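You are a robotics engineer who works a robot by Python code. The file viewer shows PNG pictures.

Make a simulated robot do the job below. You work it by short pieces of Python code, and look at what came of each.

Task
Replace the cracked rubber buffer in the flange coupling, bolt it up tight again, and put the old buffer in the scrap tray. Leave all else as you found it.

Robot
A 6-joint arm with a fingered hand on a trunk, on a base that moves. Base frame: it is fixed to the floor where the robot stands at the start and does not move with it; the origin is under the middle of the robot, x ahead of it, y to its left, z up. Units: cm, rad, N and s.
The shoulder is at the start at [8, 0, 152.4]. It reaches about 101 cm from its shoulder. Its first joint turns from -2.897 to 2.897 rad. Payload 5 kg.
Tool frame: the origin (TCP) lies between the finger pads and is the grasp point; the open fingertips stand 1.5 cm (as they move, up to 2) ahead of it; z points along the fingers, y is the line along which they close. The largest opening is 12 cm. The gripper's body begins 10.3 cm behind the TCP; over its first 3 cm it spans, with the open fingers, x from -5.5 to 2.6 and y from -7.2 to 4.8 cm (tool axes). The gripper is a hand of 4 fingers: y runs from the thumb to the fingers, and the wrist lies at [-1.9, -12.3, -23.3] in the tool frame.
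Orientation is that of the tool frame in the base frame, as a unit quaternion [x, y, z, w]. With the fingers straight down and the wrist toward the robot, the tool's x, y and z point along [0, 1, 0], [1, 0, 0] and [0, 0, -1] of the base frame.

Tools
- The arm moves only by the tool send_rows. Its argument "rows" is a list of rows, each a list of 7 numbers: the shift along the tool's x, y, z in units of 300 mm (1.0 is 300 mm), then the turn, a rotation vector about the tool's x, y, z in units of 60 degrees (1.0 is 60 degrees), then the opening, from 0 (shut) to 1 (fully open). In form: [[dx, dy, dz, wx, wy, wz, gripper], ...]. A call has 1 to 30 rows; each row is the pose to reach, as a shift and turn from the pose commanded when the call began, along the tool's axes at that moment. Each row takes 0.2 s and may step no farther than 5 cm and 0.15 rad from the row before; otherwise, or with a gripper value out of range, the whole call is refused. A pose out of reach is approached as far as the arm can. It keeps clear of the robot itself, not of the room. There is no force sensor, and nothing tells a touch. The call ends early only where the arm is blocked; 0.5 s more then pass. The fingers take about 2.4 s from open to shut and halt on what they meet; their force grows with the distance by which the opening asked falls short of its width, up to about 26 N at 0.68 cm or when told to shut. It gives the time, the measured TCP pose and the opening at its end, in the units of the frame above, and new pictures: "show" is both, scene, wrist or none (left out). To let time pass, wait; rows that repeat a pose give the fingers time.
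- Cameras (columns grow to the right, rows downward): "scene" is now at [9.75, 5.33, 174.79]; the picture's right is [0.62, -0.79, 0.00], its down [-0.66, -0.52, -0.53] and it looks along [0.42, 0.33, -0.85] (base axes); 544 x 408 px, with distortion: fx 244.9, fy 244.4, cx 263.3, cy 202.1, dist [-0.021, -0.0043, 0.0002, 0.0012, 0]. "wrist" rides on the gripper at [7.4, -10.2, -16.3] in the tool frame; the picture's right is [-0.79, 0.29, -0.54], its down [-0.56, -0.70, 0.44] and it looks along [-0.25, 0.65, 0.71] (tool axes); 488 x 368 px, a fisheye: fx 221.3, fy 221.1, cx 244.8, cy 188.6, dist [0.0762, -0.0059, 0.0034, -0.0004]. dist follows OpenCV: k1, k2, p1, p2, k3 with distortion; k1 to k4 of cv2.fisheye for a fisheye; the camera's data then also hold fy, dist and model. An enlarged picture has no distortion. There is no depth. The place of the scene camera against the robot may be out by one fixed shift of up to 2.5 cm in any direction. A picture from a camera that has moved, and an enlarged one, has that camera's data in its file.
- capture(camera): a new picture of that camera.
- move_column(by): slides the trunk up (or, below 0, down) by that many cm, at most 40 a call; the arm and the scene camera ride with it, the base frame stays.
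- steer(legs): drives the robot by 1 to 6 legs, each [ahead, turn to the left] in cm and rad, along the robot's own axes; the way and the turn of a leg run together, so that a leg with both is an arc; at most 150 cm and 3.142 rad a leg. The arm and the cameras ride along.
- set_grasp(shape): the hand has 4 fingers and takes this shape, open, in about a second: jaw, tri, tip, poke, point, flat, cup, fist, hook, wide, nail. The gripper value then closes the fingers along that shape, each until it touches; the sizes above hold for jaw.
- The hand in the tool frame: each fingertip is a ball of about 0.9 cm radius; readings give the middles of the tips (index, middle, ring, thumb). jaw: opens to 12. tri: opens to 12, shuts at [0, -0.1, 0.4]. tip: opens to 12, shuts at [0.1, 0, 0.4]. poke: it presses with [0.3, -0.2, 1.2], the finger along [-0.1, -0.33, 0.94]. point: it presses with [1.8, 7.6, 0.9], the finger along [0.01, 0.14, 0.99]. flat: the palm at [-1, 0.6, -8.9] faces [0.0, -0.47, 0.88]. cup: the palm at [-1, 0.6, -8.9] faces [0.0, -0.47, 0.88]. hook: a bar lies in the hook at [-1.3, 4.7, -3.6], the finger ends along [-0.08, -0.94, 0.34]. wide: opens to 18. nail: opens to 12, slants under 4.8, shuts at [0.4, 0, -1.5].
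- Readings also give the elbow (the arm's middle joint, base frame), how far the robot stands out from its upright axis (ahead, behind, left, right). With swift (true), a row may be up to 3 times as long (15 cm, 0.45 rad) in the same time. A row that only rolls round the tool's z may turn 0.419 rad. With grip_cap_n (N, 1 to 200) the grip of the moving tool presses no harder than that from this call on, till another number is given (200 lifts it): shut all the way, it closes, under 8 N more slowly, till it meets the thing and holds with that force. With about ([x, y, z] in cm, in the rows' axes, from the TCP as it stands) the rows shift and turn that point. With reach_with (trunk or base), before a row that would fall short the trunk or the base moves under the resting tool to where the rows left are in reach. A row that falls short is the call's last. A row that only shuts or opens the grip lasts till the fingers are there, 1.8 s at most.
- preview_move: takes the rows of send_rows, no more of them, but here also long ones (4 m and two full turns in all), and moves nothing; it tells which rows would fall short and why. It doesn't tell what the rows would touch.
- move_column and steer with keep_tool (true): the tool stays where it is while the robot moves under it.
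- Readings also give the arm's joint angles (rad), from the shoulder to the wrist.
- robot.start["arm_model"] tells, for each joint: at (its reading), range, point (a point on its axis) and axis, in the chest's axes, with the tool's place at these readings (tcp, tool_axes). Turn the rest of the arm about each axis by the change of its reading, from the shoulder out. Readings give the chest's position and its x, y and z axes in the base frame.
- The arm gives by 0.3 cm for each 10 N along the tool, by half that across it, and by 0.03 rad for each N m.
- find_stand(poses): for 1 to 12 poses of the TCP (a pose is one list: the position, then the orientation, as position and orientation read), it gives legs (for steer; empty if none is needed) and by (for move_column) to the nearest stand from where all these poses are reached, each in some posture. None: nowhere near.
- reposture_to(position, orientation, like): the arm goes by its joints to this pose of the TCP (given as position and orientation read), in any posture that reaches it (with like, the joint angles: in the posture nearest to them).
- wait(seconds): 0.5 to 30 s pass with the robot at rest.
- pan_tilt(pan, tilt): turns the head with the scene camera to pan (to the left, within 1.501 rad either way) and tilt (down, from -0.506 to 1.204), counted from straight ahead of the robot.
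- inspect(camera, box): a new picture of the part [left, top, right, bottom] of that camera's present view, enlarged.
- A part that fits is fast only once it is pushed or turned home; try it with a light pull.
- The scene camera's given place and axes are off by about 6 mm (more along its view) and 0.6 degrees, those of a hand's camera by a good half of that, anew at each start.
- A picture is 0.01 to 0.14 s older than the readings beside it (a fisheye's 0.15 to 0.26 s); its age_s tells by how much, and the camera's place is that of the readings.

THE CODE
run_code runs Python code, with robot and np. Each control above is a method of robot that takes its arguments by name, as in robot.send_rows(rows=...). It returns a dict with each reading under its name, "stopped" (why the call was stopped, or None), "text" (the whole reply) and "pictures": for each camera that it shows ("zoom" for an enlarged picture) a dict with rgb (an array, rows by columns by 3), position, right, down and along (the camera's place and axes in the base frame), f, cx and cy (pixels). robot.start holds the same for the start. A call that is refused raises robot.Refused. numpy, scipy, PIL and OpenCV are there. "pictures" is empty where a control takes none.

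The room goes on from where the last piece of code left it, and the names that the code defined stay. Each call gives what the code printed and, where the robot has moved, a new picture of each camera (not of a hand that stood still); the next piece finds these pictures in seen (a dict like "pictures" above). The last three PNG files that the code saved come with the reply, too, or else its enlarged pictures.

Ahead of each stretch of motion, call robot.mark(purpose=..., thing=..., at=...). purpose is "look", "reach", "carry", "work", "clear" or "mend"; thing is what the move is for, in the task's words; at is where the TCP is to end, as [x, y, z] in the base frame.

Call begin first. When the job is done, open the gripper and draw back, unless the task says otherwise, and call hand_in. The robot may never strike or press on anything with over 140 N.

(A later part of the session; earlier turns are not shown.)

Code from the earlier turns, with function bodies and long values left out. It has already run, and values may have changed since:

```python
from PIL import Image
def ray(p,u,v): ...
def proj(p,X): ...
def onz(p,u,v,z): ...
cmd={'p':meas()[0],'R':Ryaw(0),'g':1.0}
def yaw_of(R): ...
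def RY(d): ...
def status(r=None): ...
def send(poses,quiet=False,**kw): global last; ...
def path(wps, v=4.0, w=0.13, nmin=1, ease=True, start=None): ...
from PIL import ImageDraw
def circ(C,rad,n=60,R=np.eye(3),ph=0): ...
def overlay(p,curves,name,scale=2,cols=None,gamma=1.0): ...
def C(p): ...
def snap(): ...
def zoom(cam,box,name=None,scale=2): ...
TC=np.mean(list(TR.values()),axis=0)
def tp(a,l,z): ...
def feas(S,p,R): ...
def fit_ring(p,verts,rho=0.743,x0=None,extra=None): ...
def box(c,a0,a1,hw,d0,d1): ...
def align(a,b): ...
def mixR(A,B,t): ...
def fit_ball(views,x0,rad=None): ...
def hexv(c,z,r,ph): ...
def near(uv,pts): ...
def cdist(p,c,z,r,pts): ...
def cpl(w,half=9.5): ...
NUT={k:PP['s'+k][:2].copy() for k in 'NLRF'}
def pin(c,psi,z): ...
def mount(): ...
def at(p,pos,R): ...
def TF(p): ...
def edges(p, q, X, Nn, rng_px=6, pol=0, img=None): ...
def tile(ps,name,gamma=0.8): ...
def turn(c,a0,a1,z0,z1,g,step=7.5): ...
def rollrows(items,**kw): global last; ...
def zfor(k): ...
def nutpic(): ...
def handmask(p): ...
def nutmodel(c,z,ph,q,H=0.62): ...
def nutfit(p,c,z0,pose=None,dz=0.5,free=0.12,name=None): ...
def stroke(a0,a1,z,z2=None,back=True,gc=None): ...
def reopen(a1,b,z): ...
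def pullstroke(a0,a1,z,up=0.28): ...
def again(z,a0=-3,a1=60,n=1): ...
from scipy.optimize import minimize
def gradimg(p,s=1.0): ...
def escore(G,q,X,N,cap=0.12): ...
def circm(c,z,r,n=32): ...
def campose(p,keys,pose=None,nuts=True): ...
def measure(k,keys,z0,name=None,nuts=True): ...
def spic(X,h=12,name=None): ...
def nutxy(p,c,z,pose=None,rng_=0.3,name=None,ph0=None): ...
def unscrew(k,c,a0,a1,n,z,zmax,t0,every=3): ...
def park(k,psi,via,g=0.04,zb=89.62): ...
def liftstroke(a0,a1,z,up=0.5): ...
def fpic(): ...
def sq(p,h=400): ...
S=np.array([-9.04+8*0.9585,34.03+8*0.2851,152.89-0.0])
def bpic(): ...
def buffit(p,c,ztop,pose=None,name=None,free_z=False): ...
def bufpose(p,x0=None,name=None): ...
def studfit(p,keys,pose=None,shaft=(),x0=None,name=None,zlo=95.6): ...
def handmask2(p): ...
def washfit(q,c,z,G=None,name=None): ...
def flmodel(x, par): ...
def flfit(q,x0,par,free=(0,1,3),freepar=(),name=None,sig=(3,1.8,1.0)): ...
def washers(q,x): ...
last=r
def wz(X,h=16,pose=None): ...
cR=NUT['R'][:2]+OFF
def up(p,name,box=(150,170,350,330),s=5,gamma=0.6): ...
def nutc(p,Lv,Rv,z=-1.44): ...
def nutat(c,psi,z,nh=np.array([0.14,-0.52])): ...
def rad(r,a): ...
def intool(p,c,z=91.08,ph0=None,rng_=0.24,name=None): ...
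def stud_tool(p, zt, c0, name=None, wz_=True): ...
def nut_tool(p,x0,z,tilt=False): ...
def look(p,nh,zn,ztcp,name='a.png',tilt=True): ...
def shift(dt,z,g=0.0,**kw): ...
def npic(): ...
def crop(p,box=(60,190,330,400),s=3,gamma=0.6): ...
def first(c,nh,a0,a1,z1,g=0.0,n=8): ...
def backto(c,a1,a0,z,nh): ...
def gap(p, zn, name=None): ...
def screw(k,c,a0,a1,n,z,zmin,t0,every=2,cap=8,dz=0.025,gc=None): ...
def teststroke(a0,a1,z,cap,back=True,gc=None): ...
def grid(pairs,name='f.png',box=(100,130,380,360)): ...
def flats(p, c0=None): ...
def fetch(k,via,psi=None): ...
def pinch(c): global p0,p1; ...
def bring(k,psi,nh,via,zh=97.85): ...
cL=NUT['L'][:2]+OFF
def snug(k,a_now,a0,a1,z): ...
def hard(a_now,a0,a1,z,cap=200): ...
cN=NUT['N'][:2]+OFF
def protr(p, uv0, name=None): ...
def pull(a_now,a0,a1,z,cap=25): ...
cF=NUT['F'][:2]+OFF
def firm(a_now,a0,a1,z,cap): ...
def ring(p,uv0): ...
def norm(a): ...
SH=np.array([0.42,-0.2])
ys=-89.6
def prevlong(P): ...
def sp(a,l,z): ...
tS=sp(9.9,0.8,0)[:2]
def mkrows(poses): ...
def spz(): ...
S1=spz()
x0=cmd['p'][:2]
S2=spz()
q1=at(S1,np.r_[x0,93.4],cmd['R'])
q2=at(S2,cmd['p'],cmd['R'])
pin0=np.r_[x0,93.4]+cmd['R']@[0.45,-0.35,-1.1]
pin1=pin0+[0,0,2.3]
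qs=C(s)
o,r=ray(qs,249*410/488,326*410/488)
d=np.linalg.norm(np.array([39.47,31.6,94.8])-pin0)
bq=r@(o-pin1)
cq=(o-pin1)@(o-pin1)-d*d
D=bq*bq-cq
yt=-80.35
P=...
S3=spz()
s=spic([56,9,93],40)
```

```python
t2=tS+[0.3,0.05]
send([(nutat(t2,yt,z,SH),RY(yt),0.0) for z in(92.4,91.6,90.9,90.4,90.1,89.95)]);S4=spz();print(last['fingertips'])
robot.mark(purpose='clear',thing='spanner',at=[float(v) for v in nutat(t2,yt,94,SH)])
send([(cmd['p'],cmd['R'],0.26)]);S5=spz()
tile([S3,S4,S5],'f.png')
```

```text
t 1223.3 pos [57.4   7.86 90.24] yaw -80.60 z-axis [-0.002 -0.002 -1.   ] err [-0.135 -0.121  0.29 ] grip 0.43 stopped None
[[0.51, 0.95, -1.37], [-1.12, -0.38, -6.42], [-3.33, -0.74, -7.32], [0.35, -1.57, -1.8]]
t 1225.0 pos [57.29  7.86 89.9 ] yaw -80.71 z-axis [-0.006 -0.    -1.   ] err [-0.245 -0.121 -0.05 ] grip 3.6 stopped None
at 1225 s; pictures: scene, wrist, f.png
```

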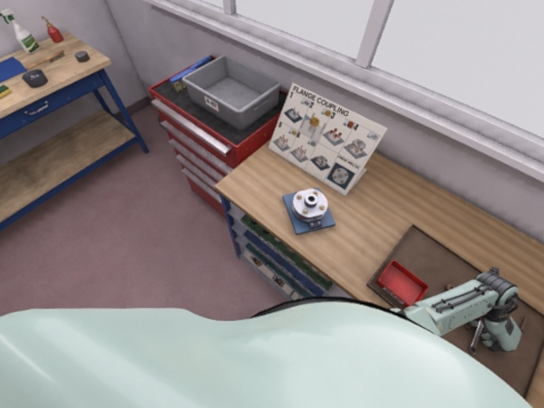

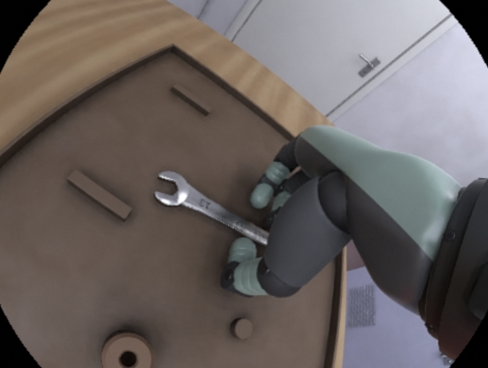

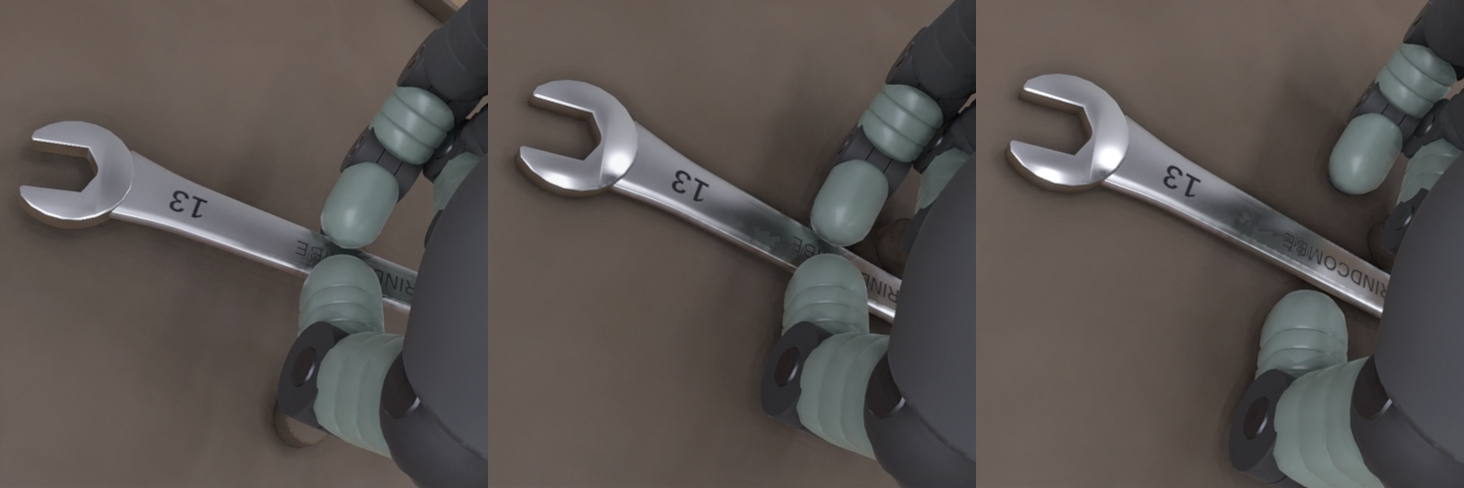

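```python
q5=snap();qq=at(q5,cmd['p'],cmd['R']);Xo=onz(qq,128,358,92.85);print(Xo)
cO=np.array([60.15,21.1]);yo=-78
robot.mark(purpose='reach',thing='old buffer',at=[60.15,21.1,92.7])
P=path([((*cmd['p'][:2],92.6),yt,0.26),((58.3,12,95.8),-80,0.4),((*cO,97.2),yo,0.8)],v=3.0)
send(P,quiet=True)
r=robot.set_grasp(shape='tri');last=r;cmd['g']=1.0
send([(np.r_[cO,z],RY(yo),g) for z,g in((96.9,0.8),(96.4,0.6),(95.9,0.45),(95.5,0.36),(95.4,0.36))])
z=zoom('wrist',[195,185,285,275]);cb,sc_=buffit(z,cO,92.9,name='a.png');print(cb,sc_,last['fingertips'])
```

```text
[60.342 21.169 92.85 ]
t 1229.5 pos [60.   20.94 95.49] yaw -78.41 z-axis [-0.001 -0.006 -1.   ] err [-0.15 -0.16  0.09] grip 4.74 stopped None
[60.312 21.33 ] 5.3 [[1.12, 3.21, 0.52], [-1.03, 3.15, 0.53], [-3.31, -0.9, -6.54], [0.01, -3.38, 0.48]]
at 1230 s; pictures: scene, wrist, a.png
```

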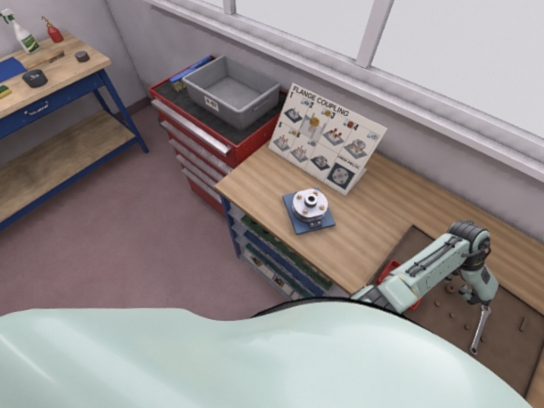

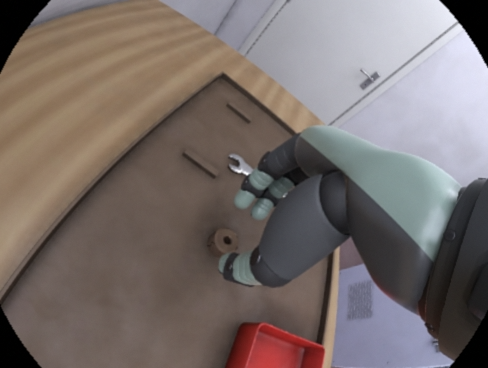

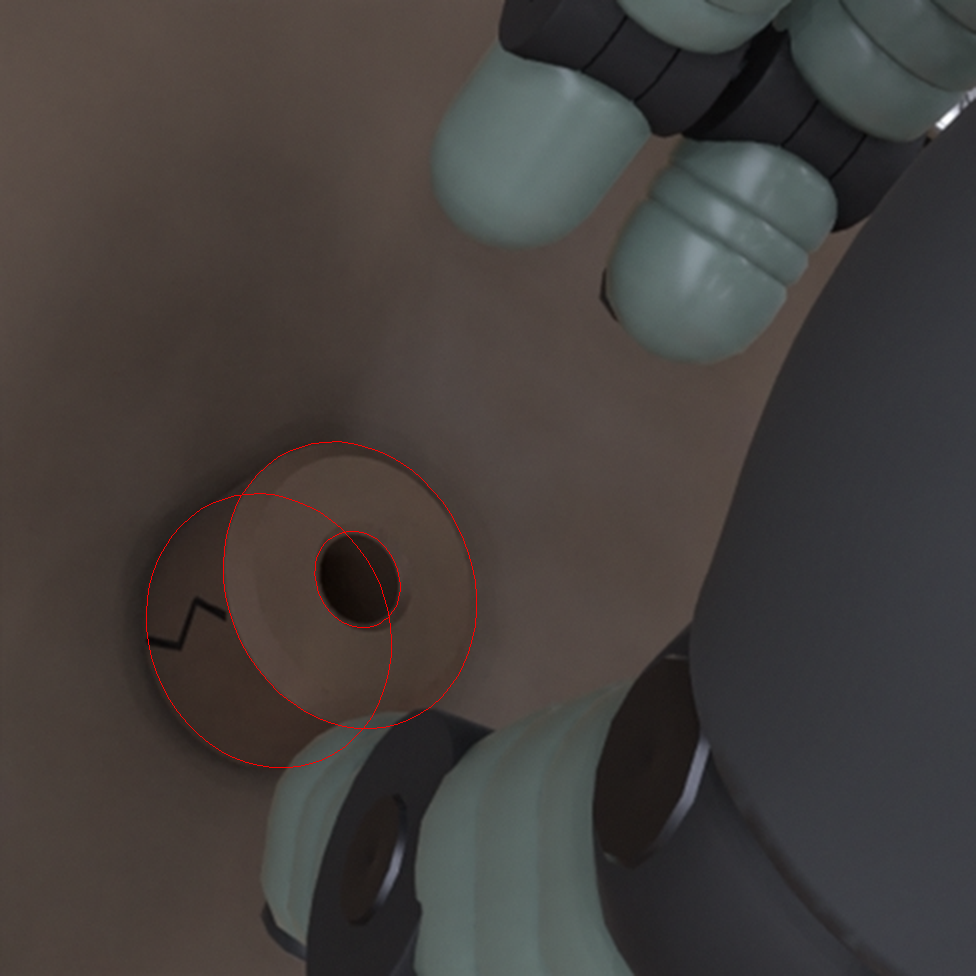

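```python
send(path([((*cb,94.2),yo,0.36),((*cb,92.65),yo,0.36)],v=1.6),quiet=True)
send([(cmd['p'],cmd['R'],0.0)],grip_cap_n=12);O1=bpic()
tc=TC[:2]+[0.2,0]
robot.mark(purpose='carry',thing='old buffer',at=[float(tc[0]),float(tc[1]),92.9])
P=path([((*cb,95.3),yo,0),((57,24,97.5),-79,0),((50,30,97.6),-80,0),((*tc,96.3),-80,0)],v=3.0)
print(min(feas(S,p,R) for p,R,g in P))
send(P);O2=bpic();tile([O1,O2],'f.png')
w=zoom('wrist',[160,150,330,320]);qw=at(w,cmd['p'],cmd['R'])
overlay(qw,[np.array([tp(a*4.85,l*6.35,94.2) for a,l in((1,1),(1,-1),(-1,-1),(-1,1),(1,1))])],'w.png')
```

```text
t 1232.4 pos [60.12 21.13 92.89] yaw -78.41 z-axis [ 0.001 -0.006 -1.   ] err [-0.192 -0.2    0.24 ] grip 2.19 stopped None
0.18034496999363925
t 1234.6 pos [47.54 31.86 96.2 ] yaw -80.13 z-axis [-0.006 -0.001 -1.   ] err [-0.297 -0.141 -0.1  ] grip 2.05 stopped None
at 1235 s; pictures: scene, wrist, f.png, w.png
```

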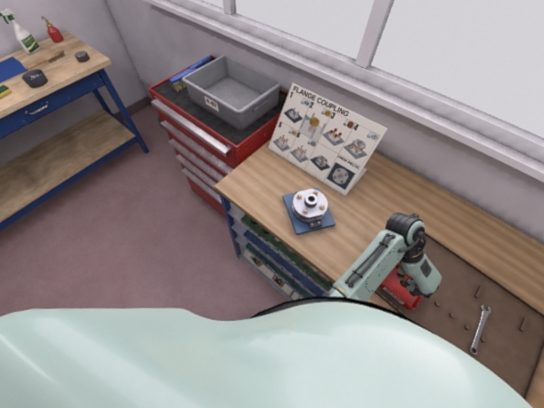

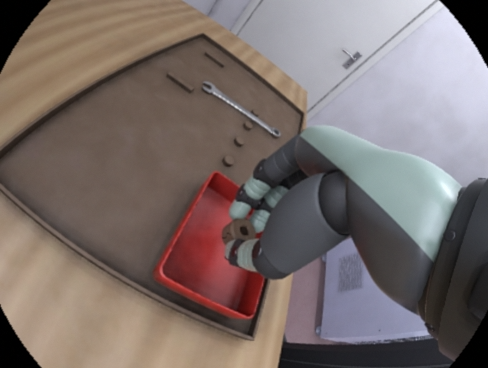

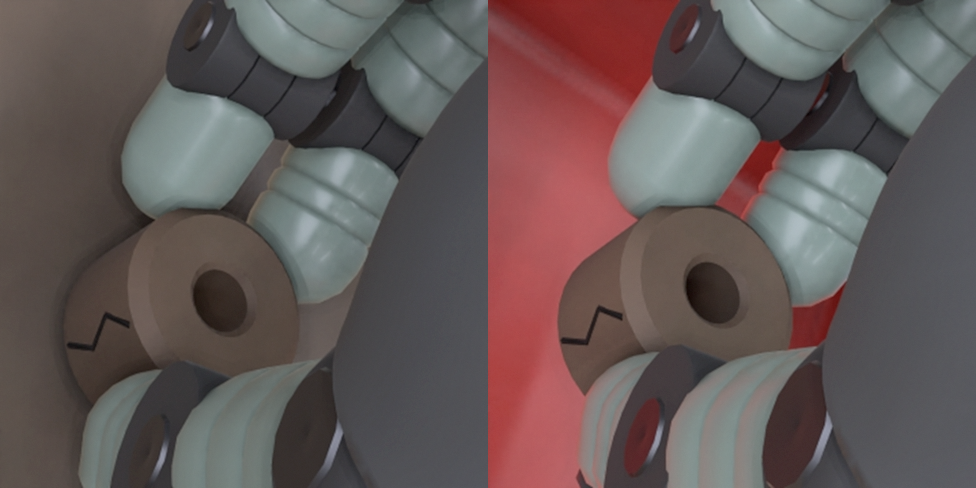

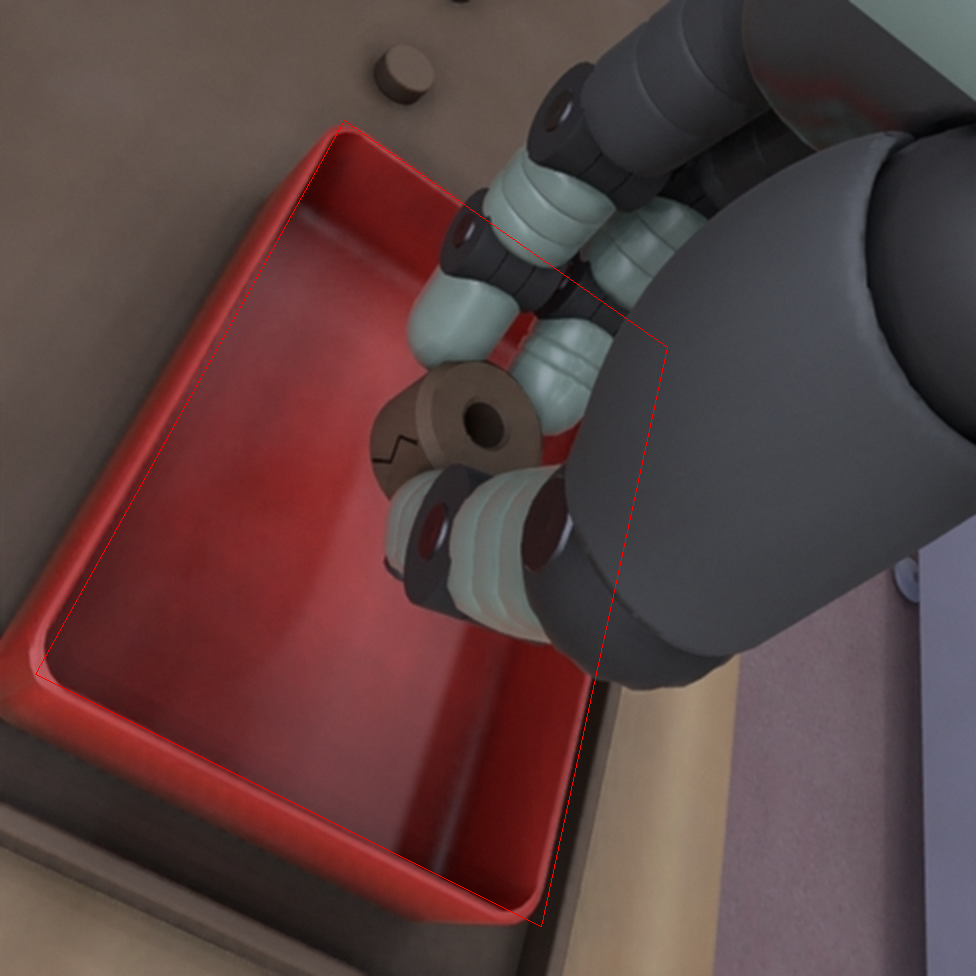

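```python
send([(np.r_[tc,z],RY(-80),0.0) for z in(95.3,94.3,93.5,93.1,92.95)]);O3=bpic()
robot.mark(purpose='clear',thing='old buffer',at=[50,27,107])
send([(cmd['p'],cmd['R'],0.31)]);O4=bpic()
P=path([((*tc,96.5),-80,0.31),((48.4,30.8,101),-72,0.6),((50,27,107),-50,1.0)],v=3.0)
print(min(feas(S,p,R) for p,R,g in P))
send(P)
tile([O3,O4],'f.png')
w=wz([47.6,32,92],h=55);Image.fromarray(w['rgb']).resize((732,732),Image.LANCZOS).save('w.png')
```

```text
t 1235.6 pos [47.65 31.86 93.21] yaw -80.13 z-axis [-0.006  0.001 -1.   ] err [-0.187 -0.141  0.26 ] grip 2.06 stopped None
t 1237.3 pos [47.78 31.83 92.92] yaw -80.13 z-axis [-0.006 -0.001 -1.   ] err [-0.057 -0.171 -0.03 ] grip 3.74 stopped None
0.1594221777788707
t 1239.4 pos [ 49.79  27.   107.07] yaw -50.23 z-axis [-0.008 -0.001 -1.   ] err [-0.21  0.    0.07] grip 7.63 stopped None
at 1240 s; pictures: scene, wrist, f.png, w.png
```

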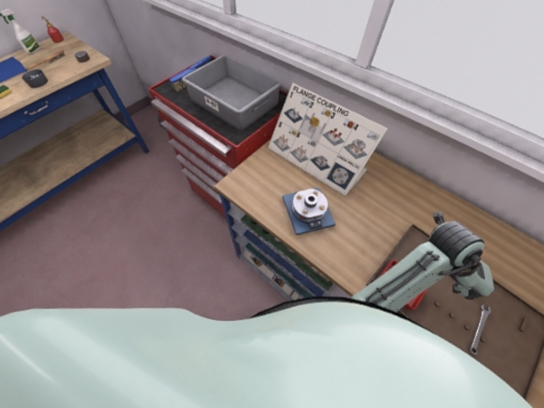

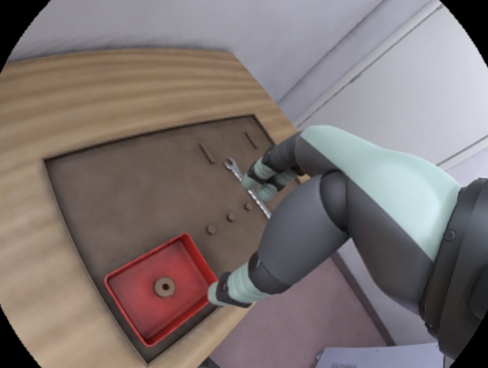

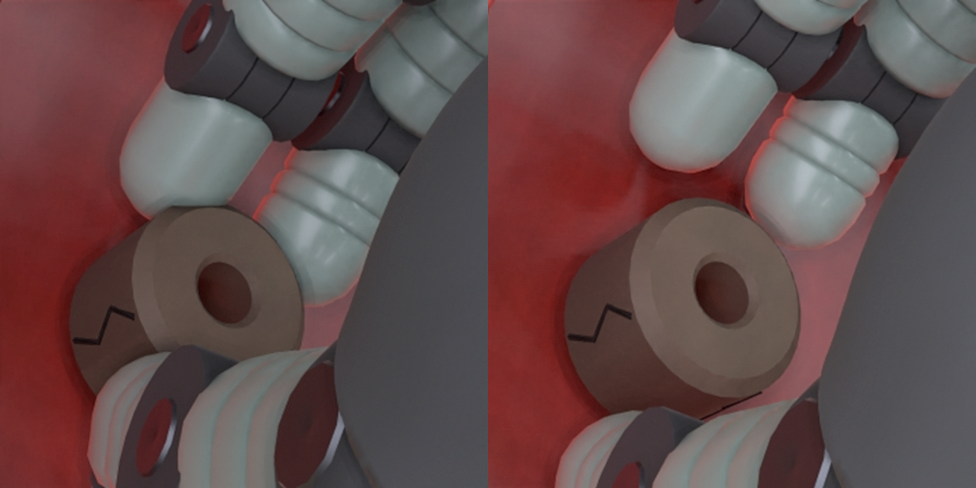

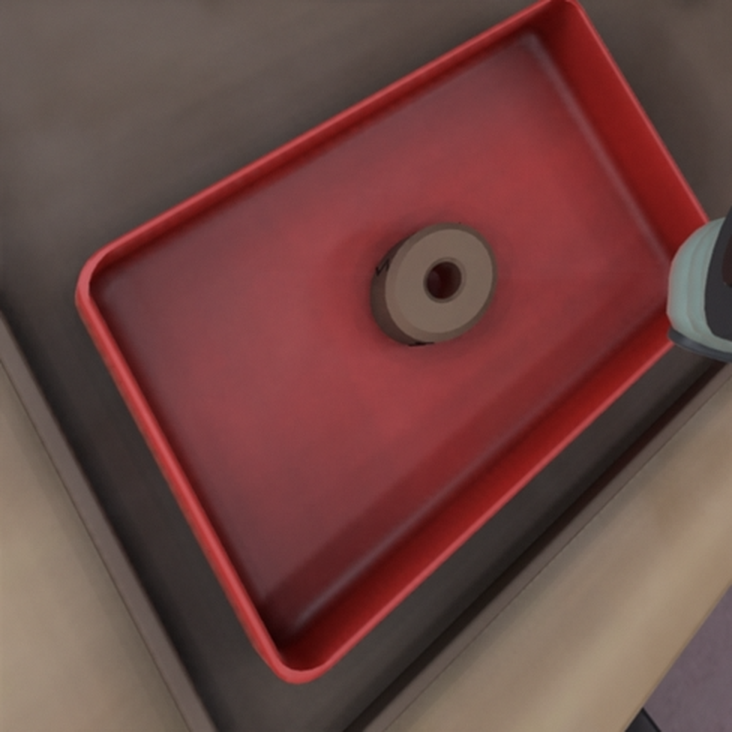

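```python
c=spic([41.8,72,96],16);qc=C(c)
for k in 'RLNF': print(k,nutxy(qc,NUT[k],97.85,pose=None,rng_=0.4) if False else '',end='')
def sflats(q,k):
    G=gradimg(q,1.0)
    def f(x):
        X,N=nutmodel(x[:2],97.85,x[2],q);return -escore(G,q,X,N,0.1)
    c_=sorted(((f(np.r_[NUT[k]+[a,b],ph]),a,b,ph) for a in np.arange(-.45,.46,.05) for b in np.arange(-.45,.46,.05) for ph in range(0,60,6)))[:3]
    r=min((minimize(f,np.r_[NUT[k]+[a,b],ph],method='Nelder-Mead',options=dict(initial_simplex=np.r_[NUT[k]+[a,b],ph]+np.r_[np.zeros((1,3)),np.diag([.02,.02,2])],xatol=0.003,fatol=1e-3)) for _,a,b,ph in c_),key=lambda s:s.fun)
    return round(float((r.x[2]+30)%60),1),np.round(r.x[:2]-NUT[k],2)
for k in 'RLNF': print(k,sflats(C(spic([*NUT[k],97.8],9)),k))
s=spic([56,7,91],32);qs=C(s)
overlay(qs,[circ(sp(0,0,91.2),0.75),np.array([sp(0,0,91.2),sp(15.5,0,91.2)])],'s.png')
Image.fromarray(c['rgb']).resize((1088,820),Image.LANCZOS).save('c.png')
```

```text
R L N F R (29.8, array([-0.26,  0.17]))
L (23.0, array([-0.25,  0.18]))
N (26.5, array([-0.25,  0.21]))
F (22.6, array([-0.26,  0.18]))
at 1240 s; pictures: s.png, c.png
```

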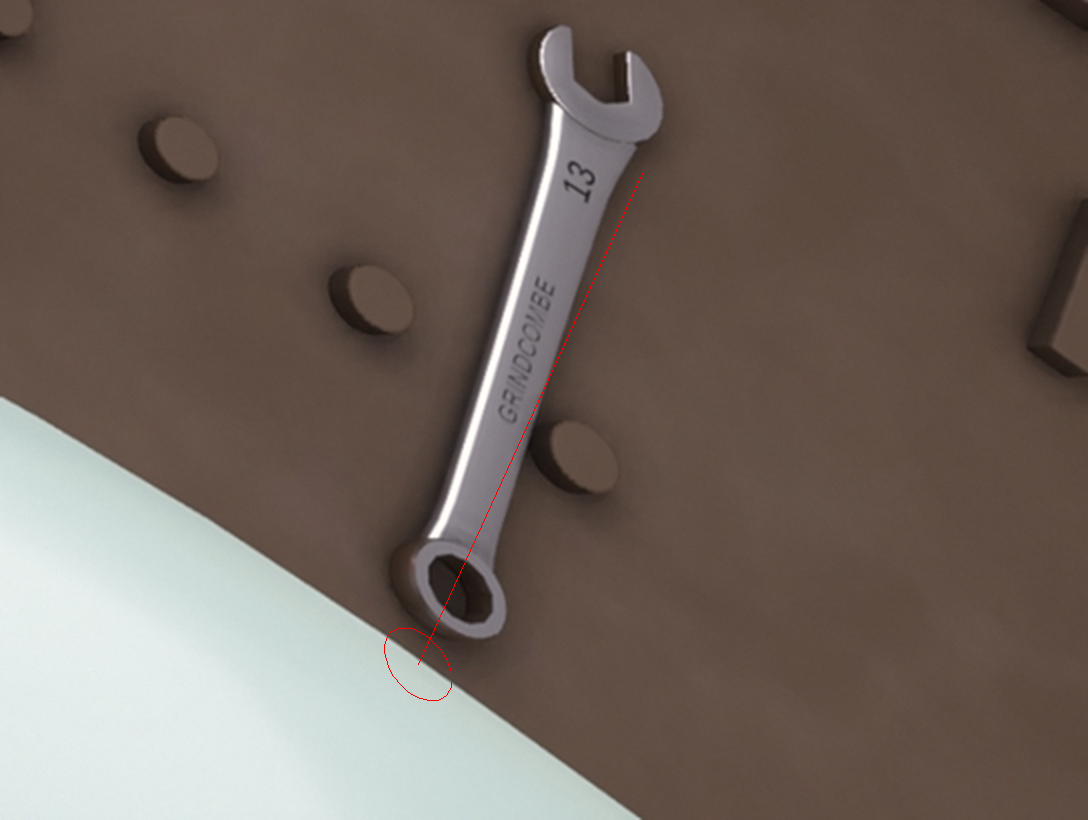

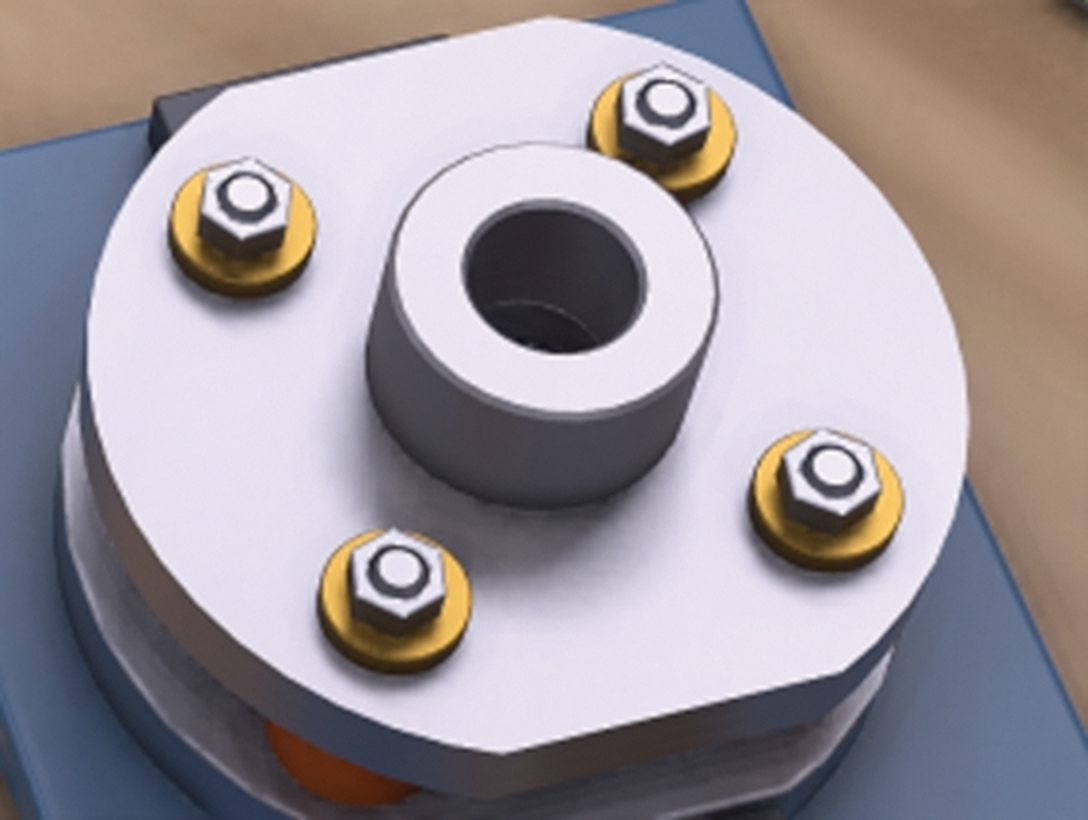

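```python
def nz(k): return C(spic([*NUT[k]+[-0.25,0.19],97.8],5))
A={k:[nz(k) for i in range(4)] for k in 'RLNF'}
ims=[]
for k,old in zip('RLNF',(21.2,11.3,25.5,23)):
    q=A[k][0];ph,d=sflats(q,k);cc=NUT[k]+d;u=proj(q,np.r_[cc,97.7])[0];box=(int(u[0])-50,int(u[1])-50,int(u[0])+50,int(u[1])+50)
    im=np.mean([p['rgb'] for p in A[k]],0).astype(np.uint8);I=Image.fromarray(im).crop(box).resize((450,450),Image.BICUBIC);D=ImageDraw.Draw(I)
    for a,col in((ph,(255,0,0)),(old,(0,160,255))):
        for w_ in (proj(q,hexv(cc,97.85,0.745,a-30))-box[:2]+0.5)*4.5-0.5: D.ellipse([w_[0]-3,w_[1]-3,w_[0]+3,w_[1]+3],fill=col)
    ims.append(np.array(I));print(k,ph,old)
Image.fromarray(np.hstack(ims)).save('r.png')
```

```text
R 30.1 21.2
L 23.0 11.3
N 26.4 25.5
F 22.8 23
at 1240 s; pictures: r.png
```

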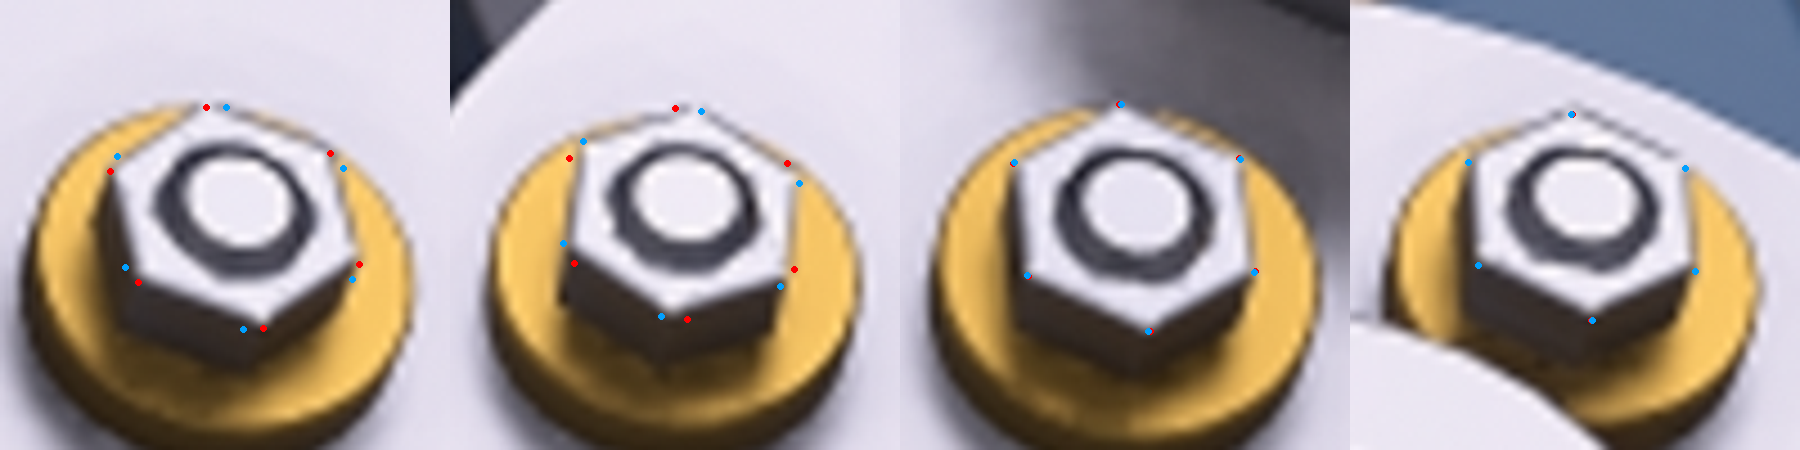

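```python
robot.mark(purpose='reach',thing='nut',at=[float(v) for v in pin(cR,28,96.45)])
r=robot.set_grasp(shape='nail');last=r;cmd['g']=1.0
P=path([((47,50,103.5),-5,0.5),(pin(cR+[0.3,-3],24,99.8),24,0.22),(pin(cR,28,98.2),28,0.2),(pin(cR,28,97.2),28,0.2)],v=3.6)+[(pin(cR,28,96.7),RY(28),0.2)]
print(min(feas(S,p,R) for p,R,g in P))
send(P);pa=nutpic();print(last['fingertips'],flats(pa),gap(pa,97.85,'b.png'))
```

```text
0.27288000075654617
t 1244.5 pos [44.08 67.39 96.78] yaw 27.48 z-axis [-0.003 -0.005 -1.   ] err [-0.007 -0.084  0.08 ] grip 4.74 stopped None
[[0.38, 2.24, -1.56], [-1.09, -0.37, -5.56], [-3.28, -0.76, -6.49], [0.03, -5.0, 0.29]] 31.1 top 97.78 flats 9.8 washer in tool (0.39 -0.04)
at 1245 s; pictures: scene, wrist, b.png
```

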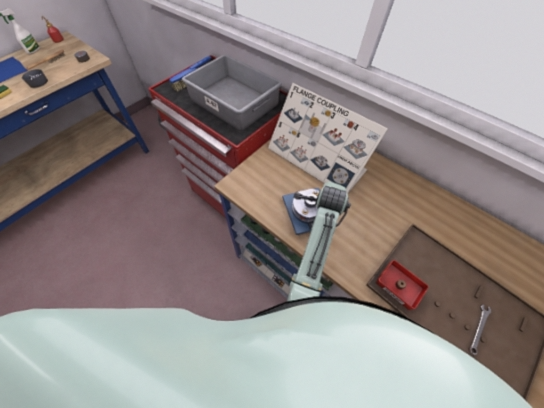

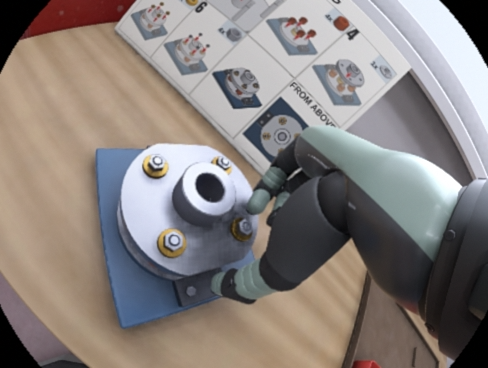

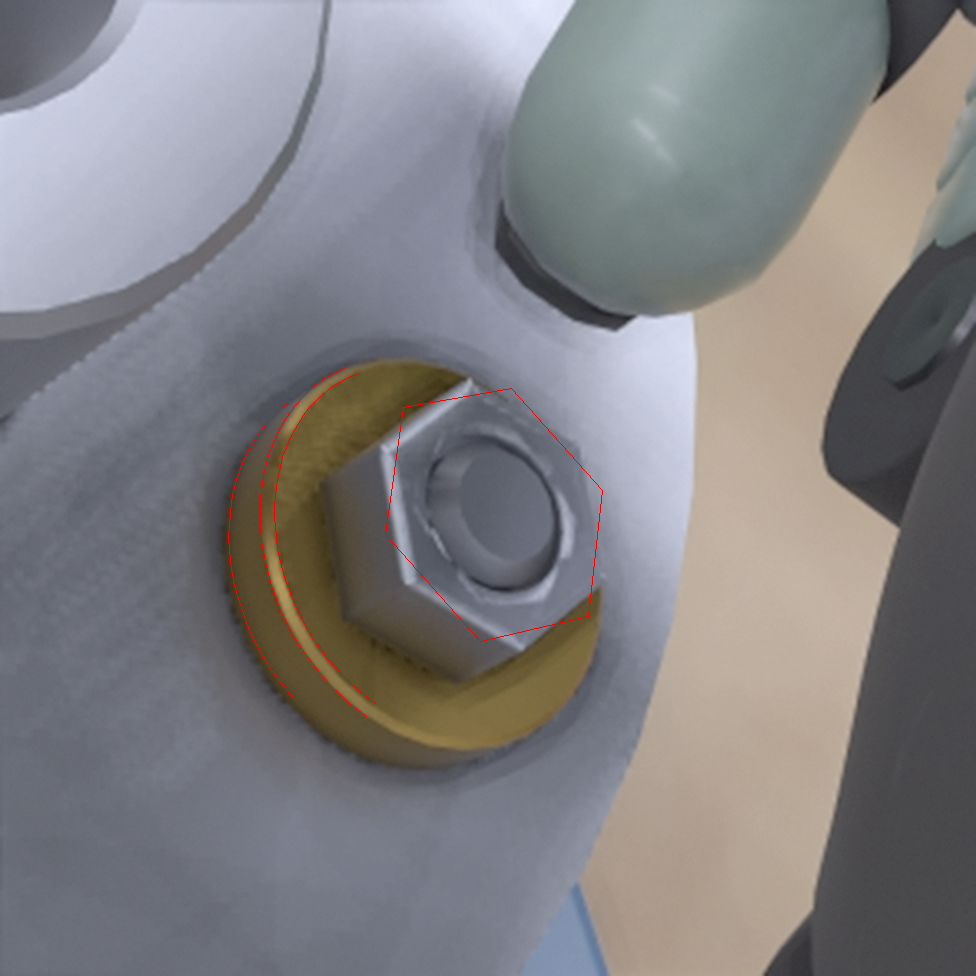

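```python
r=robot.capture(camera='wrist');print({k:v for k,v in r.items() if k not in('pictures','text')})
w=r['pictures']['wrist'];Image.fromarray(w['rgb']).resize((976,736),Image.LANCZOS).save('w.png')
z=zoom('wrist',[165,200,295,330],'a.png')
```

```text
{'stopped': None, 'taken': ''}
at 1245 s; pictures: w.png, a.png
```

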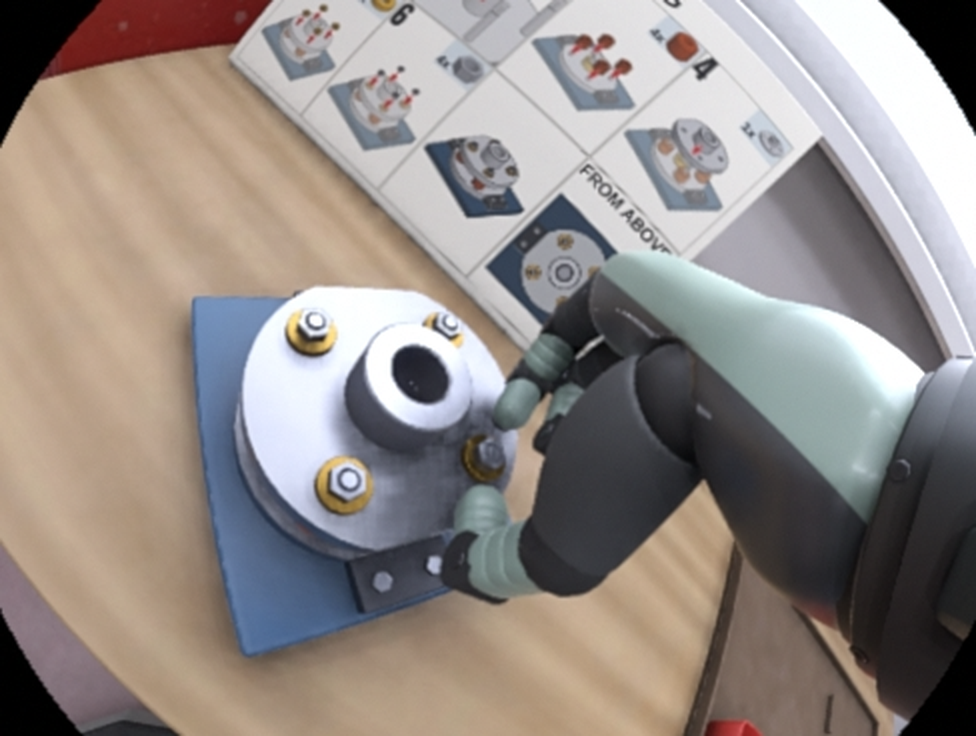

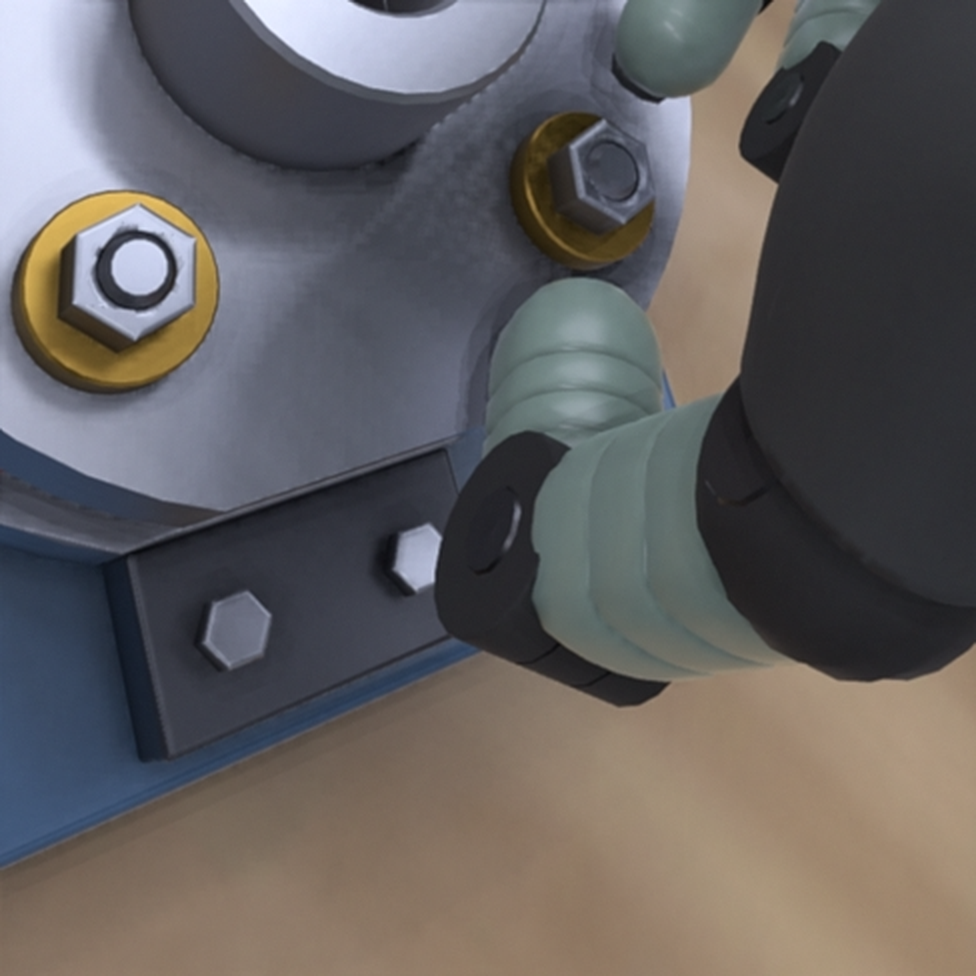

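```python
robot.mark(purpose='work',thing='nut',at=[float(v) for v in pin(cR,-4,96.45)])
rollrows([(28,96.55,0.18),(28,96.45,0.18)]);pa=nutpic();print(last['fingertips'],flats(pa))
pr=pull(28,28,-4,96.45,cap=24);grid([(pa,pa),pr])
```

```text
[[0.42, 1.88, -1.53], [-1.18, -0.28, -5.58], [-3.28, -0.76, -6.49], [0.27, -2.2, -1.7]] 31.9
grip 0.64 [0.85, 1.18, -1.38] [0.06, -1.48, -1.65] flats 12.7 top 97.84 flats 12.5 washer in tool (0.38 -0.12)
at 1250 s; pictures: scene, wrist, f.png
```

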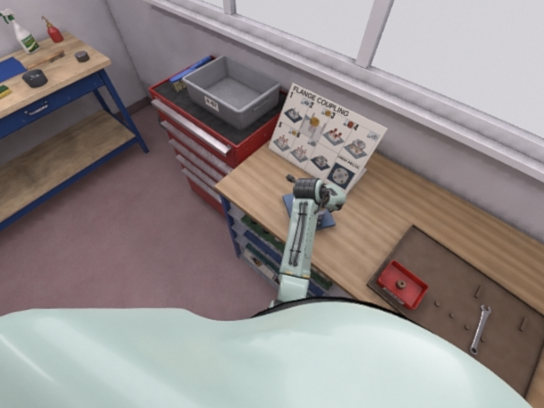

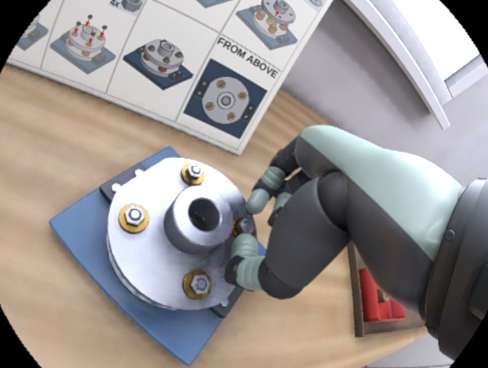

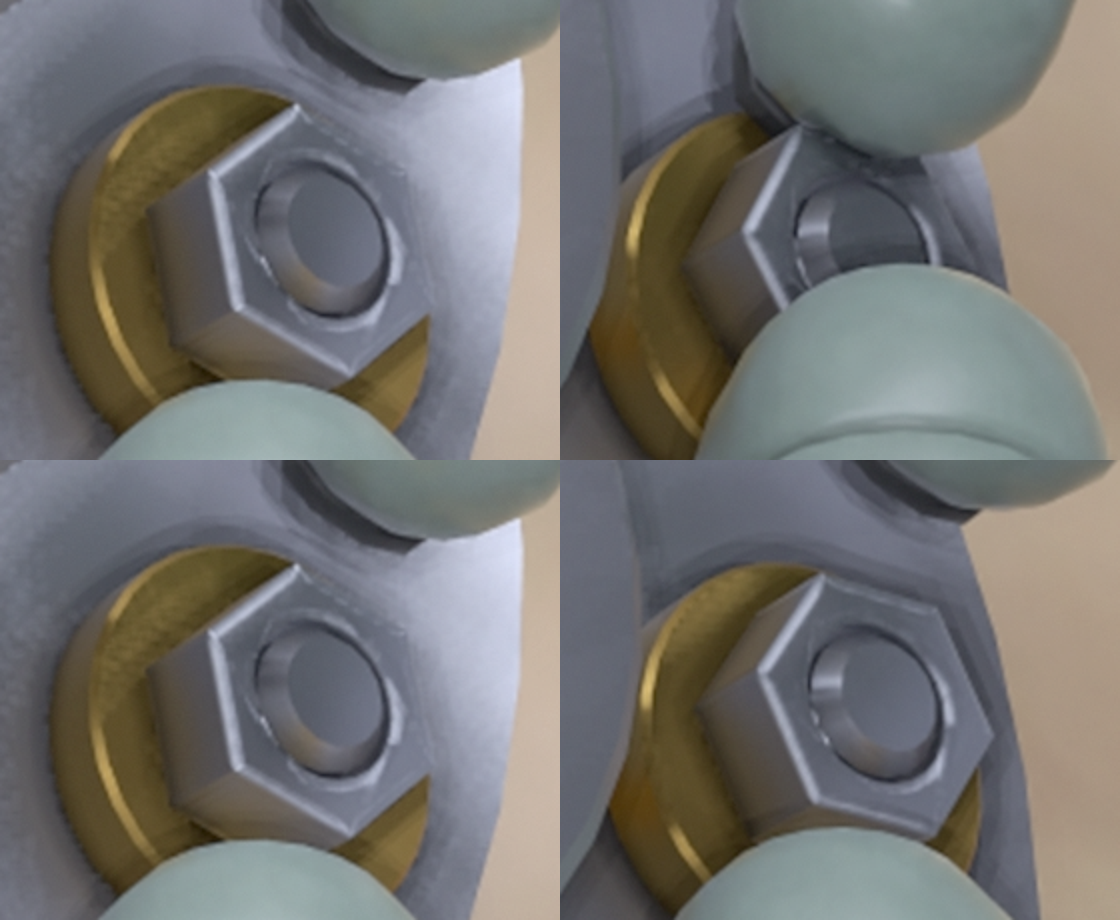

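```python
status();print(cmd['p'],yaw_of(cmd['R']),cmd['g'])
pr2=pull(-4,61,31,96.45,cap=24);grid([pr,pr2])
```

```text
t 1250.3 pos [43.85 67.39 96.56] yaw -4.05 z-axis [ 0.001 -0.001 -1.   ] err [-0.028  0.045  0.06 ] grip 2.42 stopped None
[43.878 67.345 96.5  ] -4.0 0.2
grip 0.45 [0.57, 1.04, -1.41] [0.06, -1.69, -1.64] flats 7.4 top 97.89 flats 4.5 washer in tool (0.41 -0.16)
at 1259 s; pictures: scene, wrist, f.png
```

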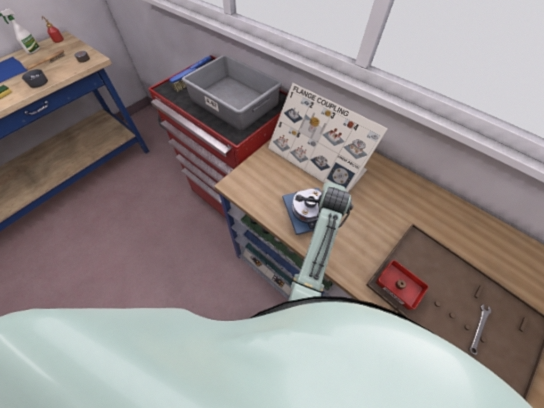

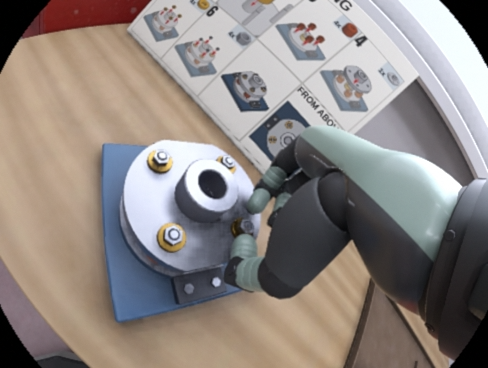

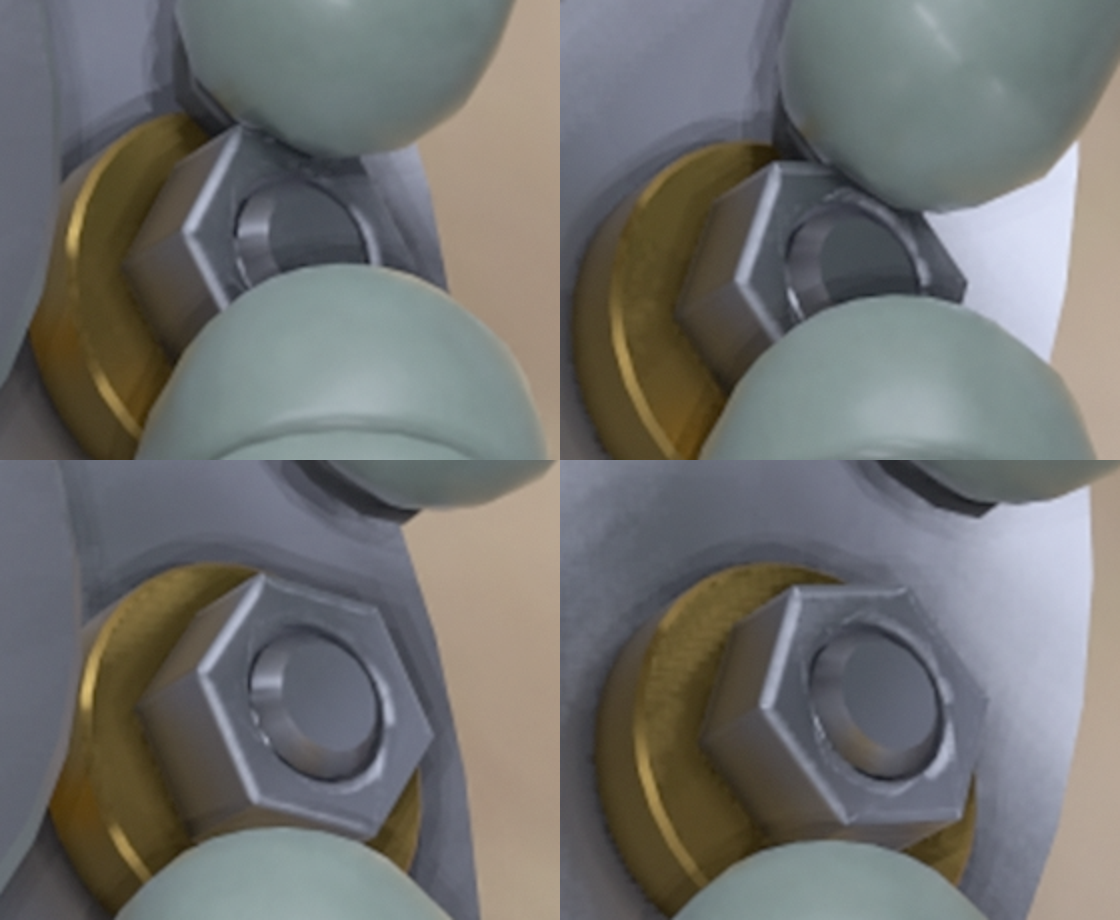

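```python
print(cmd)
print(status())
```

```text
{'p': array([44.102, 67.492, 96.5  ]), 'R': array([[-0.515,  0.857,  0.   ],
       [ 0.857,  0.515,  0.   ],
       [ 0.   ,  0.   , -1.   ]]), 'g': 0.2}
t 1259.2 pos [44.09 67.46 96.5 ] yaw 30.82 z-axis [-0.004 -0.002 -1.   ] err [-0.012 -0.032  0.   ] grip 2.63 stopped None
None
at 1259 s; pictures: none, as the robot has not moved
```

```python
print(cR,cL,cN,cF)
P=path([(pin(cR,31,99.2),31,0.2),(pin(cR,36,100.8)+[-0.3,0.8,0],36,0.2),(pin(cL,56,100.8)+[0.3,-0.8,0],56,0.2),(pin(cL,61,99.6),61,0.2),(pin(cL,61,98.6),61,0.2)],v=2.5)
for p,R,g in P: print(np.round(p,2),round(yaw_of(R),1))
print(S if 'S' in globals() else None, last.keys())
```

```text
[43.757 67.775] [39.842 76.318] [37.531 70.09 ] [46.082 73.994]
[44.1  67.49 97.72] 31.0
[ 44.03  67.73 100.11] 32.6
[ 43.39  69.36 100.8 ] 39.7
[ 42.35  71.56 100.8 ] 45.2
[ 41.3   73.75 100.8 ] 50.5
[ 40.48  75.68 100.68] 57.4
[40.28 76.25 99.33] 61.0
[40.28 76.25 98.6 ] 61.0
[ -1.372  36.311 152.89 ] dict_keys(['stopped', 'text', 'time_s', 'position', 'orientation', 'grip_width', 'shape', 'fingertips', 'joint angles', 'elbow', "joints allow a turn about the tool's z of", 'trunk travel left (down, up)', 'robot x, y, heading', 'stands out', 'chest position', 'chest axes', 'head pan, tilt', 'pictures'])
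at 1259 s; pictures: none, as the robot has not moved
```

```python
robot.mark(purpose='reach',thing='left nut of the flange coupling',at=[float(x) for x in pin(cL,61,96.5)])
P=path([(pin(cR,31,99.2),31,0.2),(pin(cR,36,100.8)+[-0.3,0.8,0],36,0.2),(pin(cL,56,100.8)+[0.3,-0.8,0],56,0.2),(pin(cL,61,99.6),61,0.2),(pin(cL,61,98.4),61,0.2)],v=2.5)
P+=[(pin(cL,61,z),RY(61),0.2) for z in (97.6,96.9,96.5)]
send(P)
p0=nutpic();print(flats(p0),gap(p0,97.85))
Image.fromarray(p0['rgb']).save('f.png')
```

```text
t 1261.7 pos [40.36 76.09 96.57] yaw 60.82 z-axis [-0.001 -0.002 -1.   ] err [ 0.078 -0.155  0.07 ] grip 2.55 stopped None
16.0 top 97.81 flats 16.3 washer in tool (0.52 -0.24)
at 1262 s; pictures: scene, wrist, f.png
```

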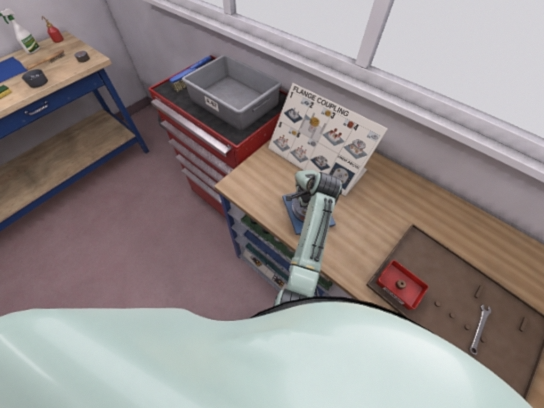

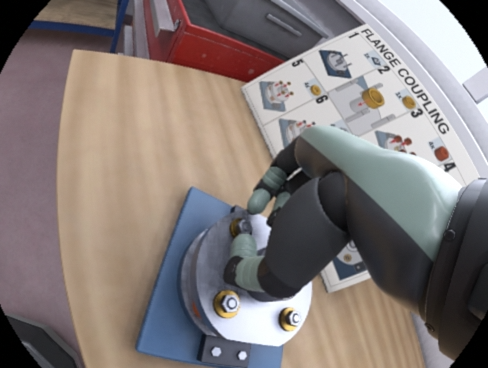

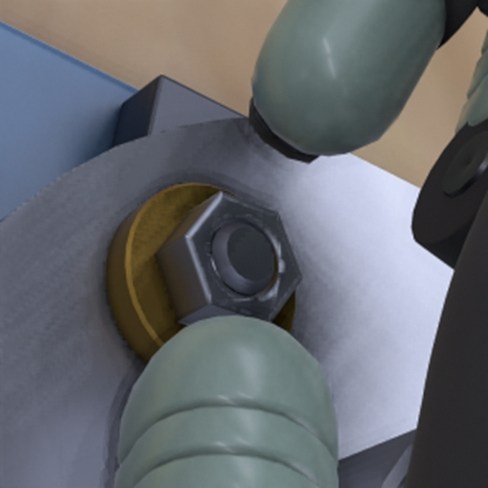

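```python
robot.mark(purpose='work',thing='tighten the left nut',at=[float(x) for x in pin(cL,33,96.5)])
pr=pull(61,61,33,96.47,cap=24); grid([pr]); status()
```

```text
grip 0.48 [0.5, 1.03, -1.47] [0.12, -1.48, -1.57] flats 11.5 top 97.82 flats 14.3 washer in tool (0.41 -0.12)
t 1265.7 pos [40.2  76.06 96.51] yaw 32.77 z-axis [-0.006  0.001 -1.   ] err [ 0.003  0.013 -0.01 ] grip 2.58 stopped None
at 1266 s; pictures: scene, wrist, f.png
```

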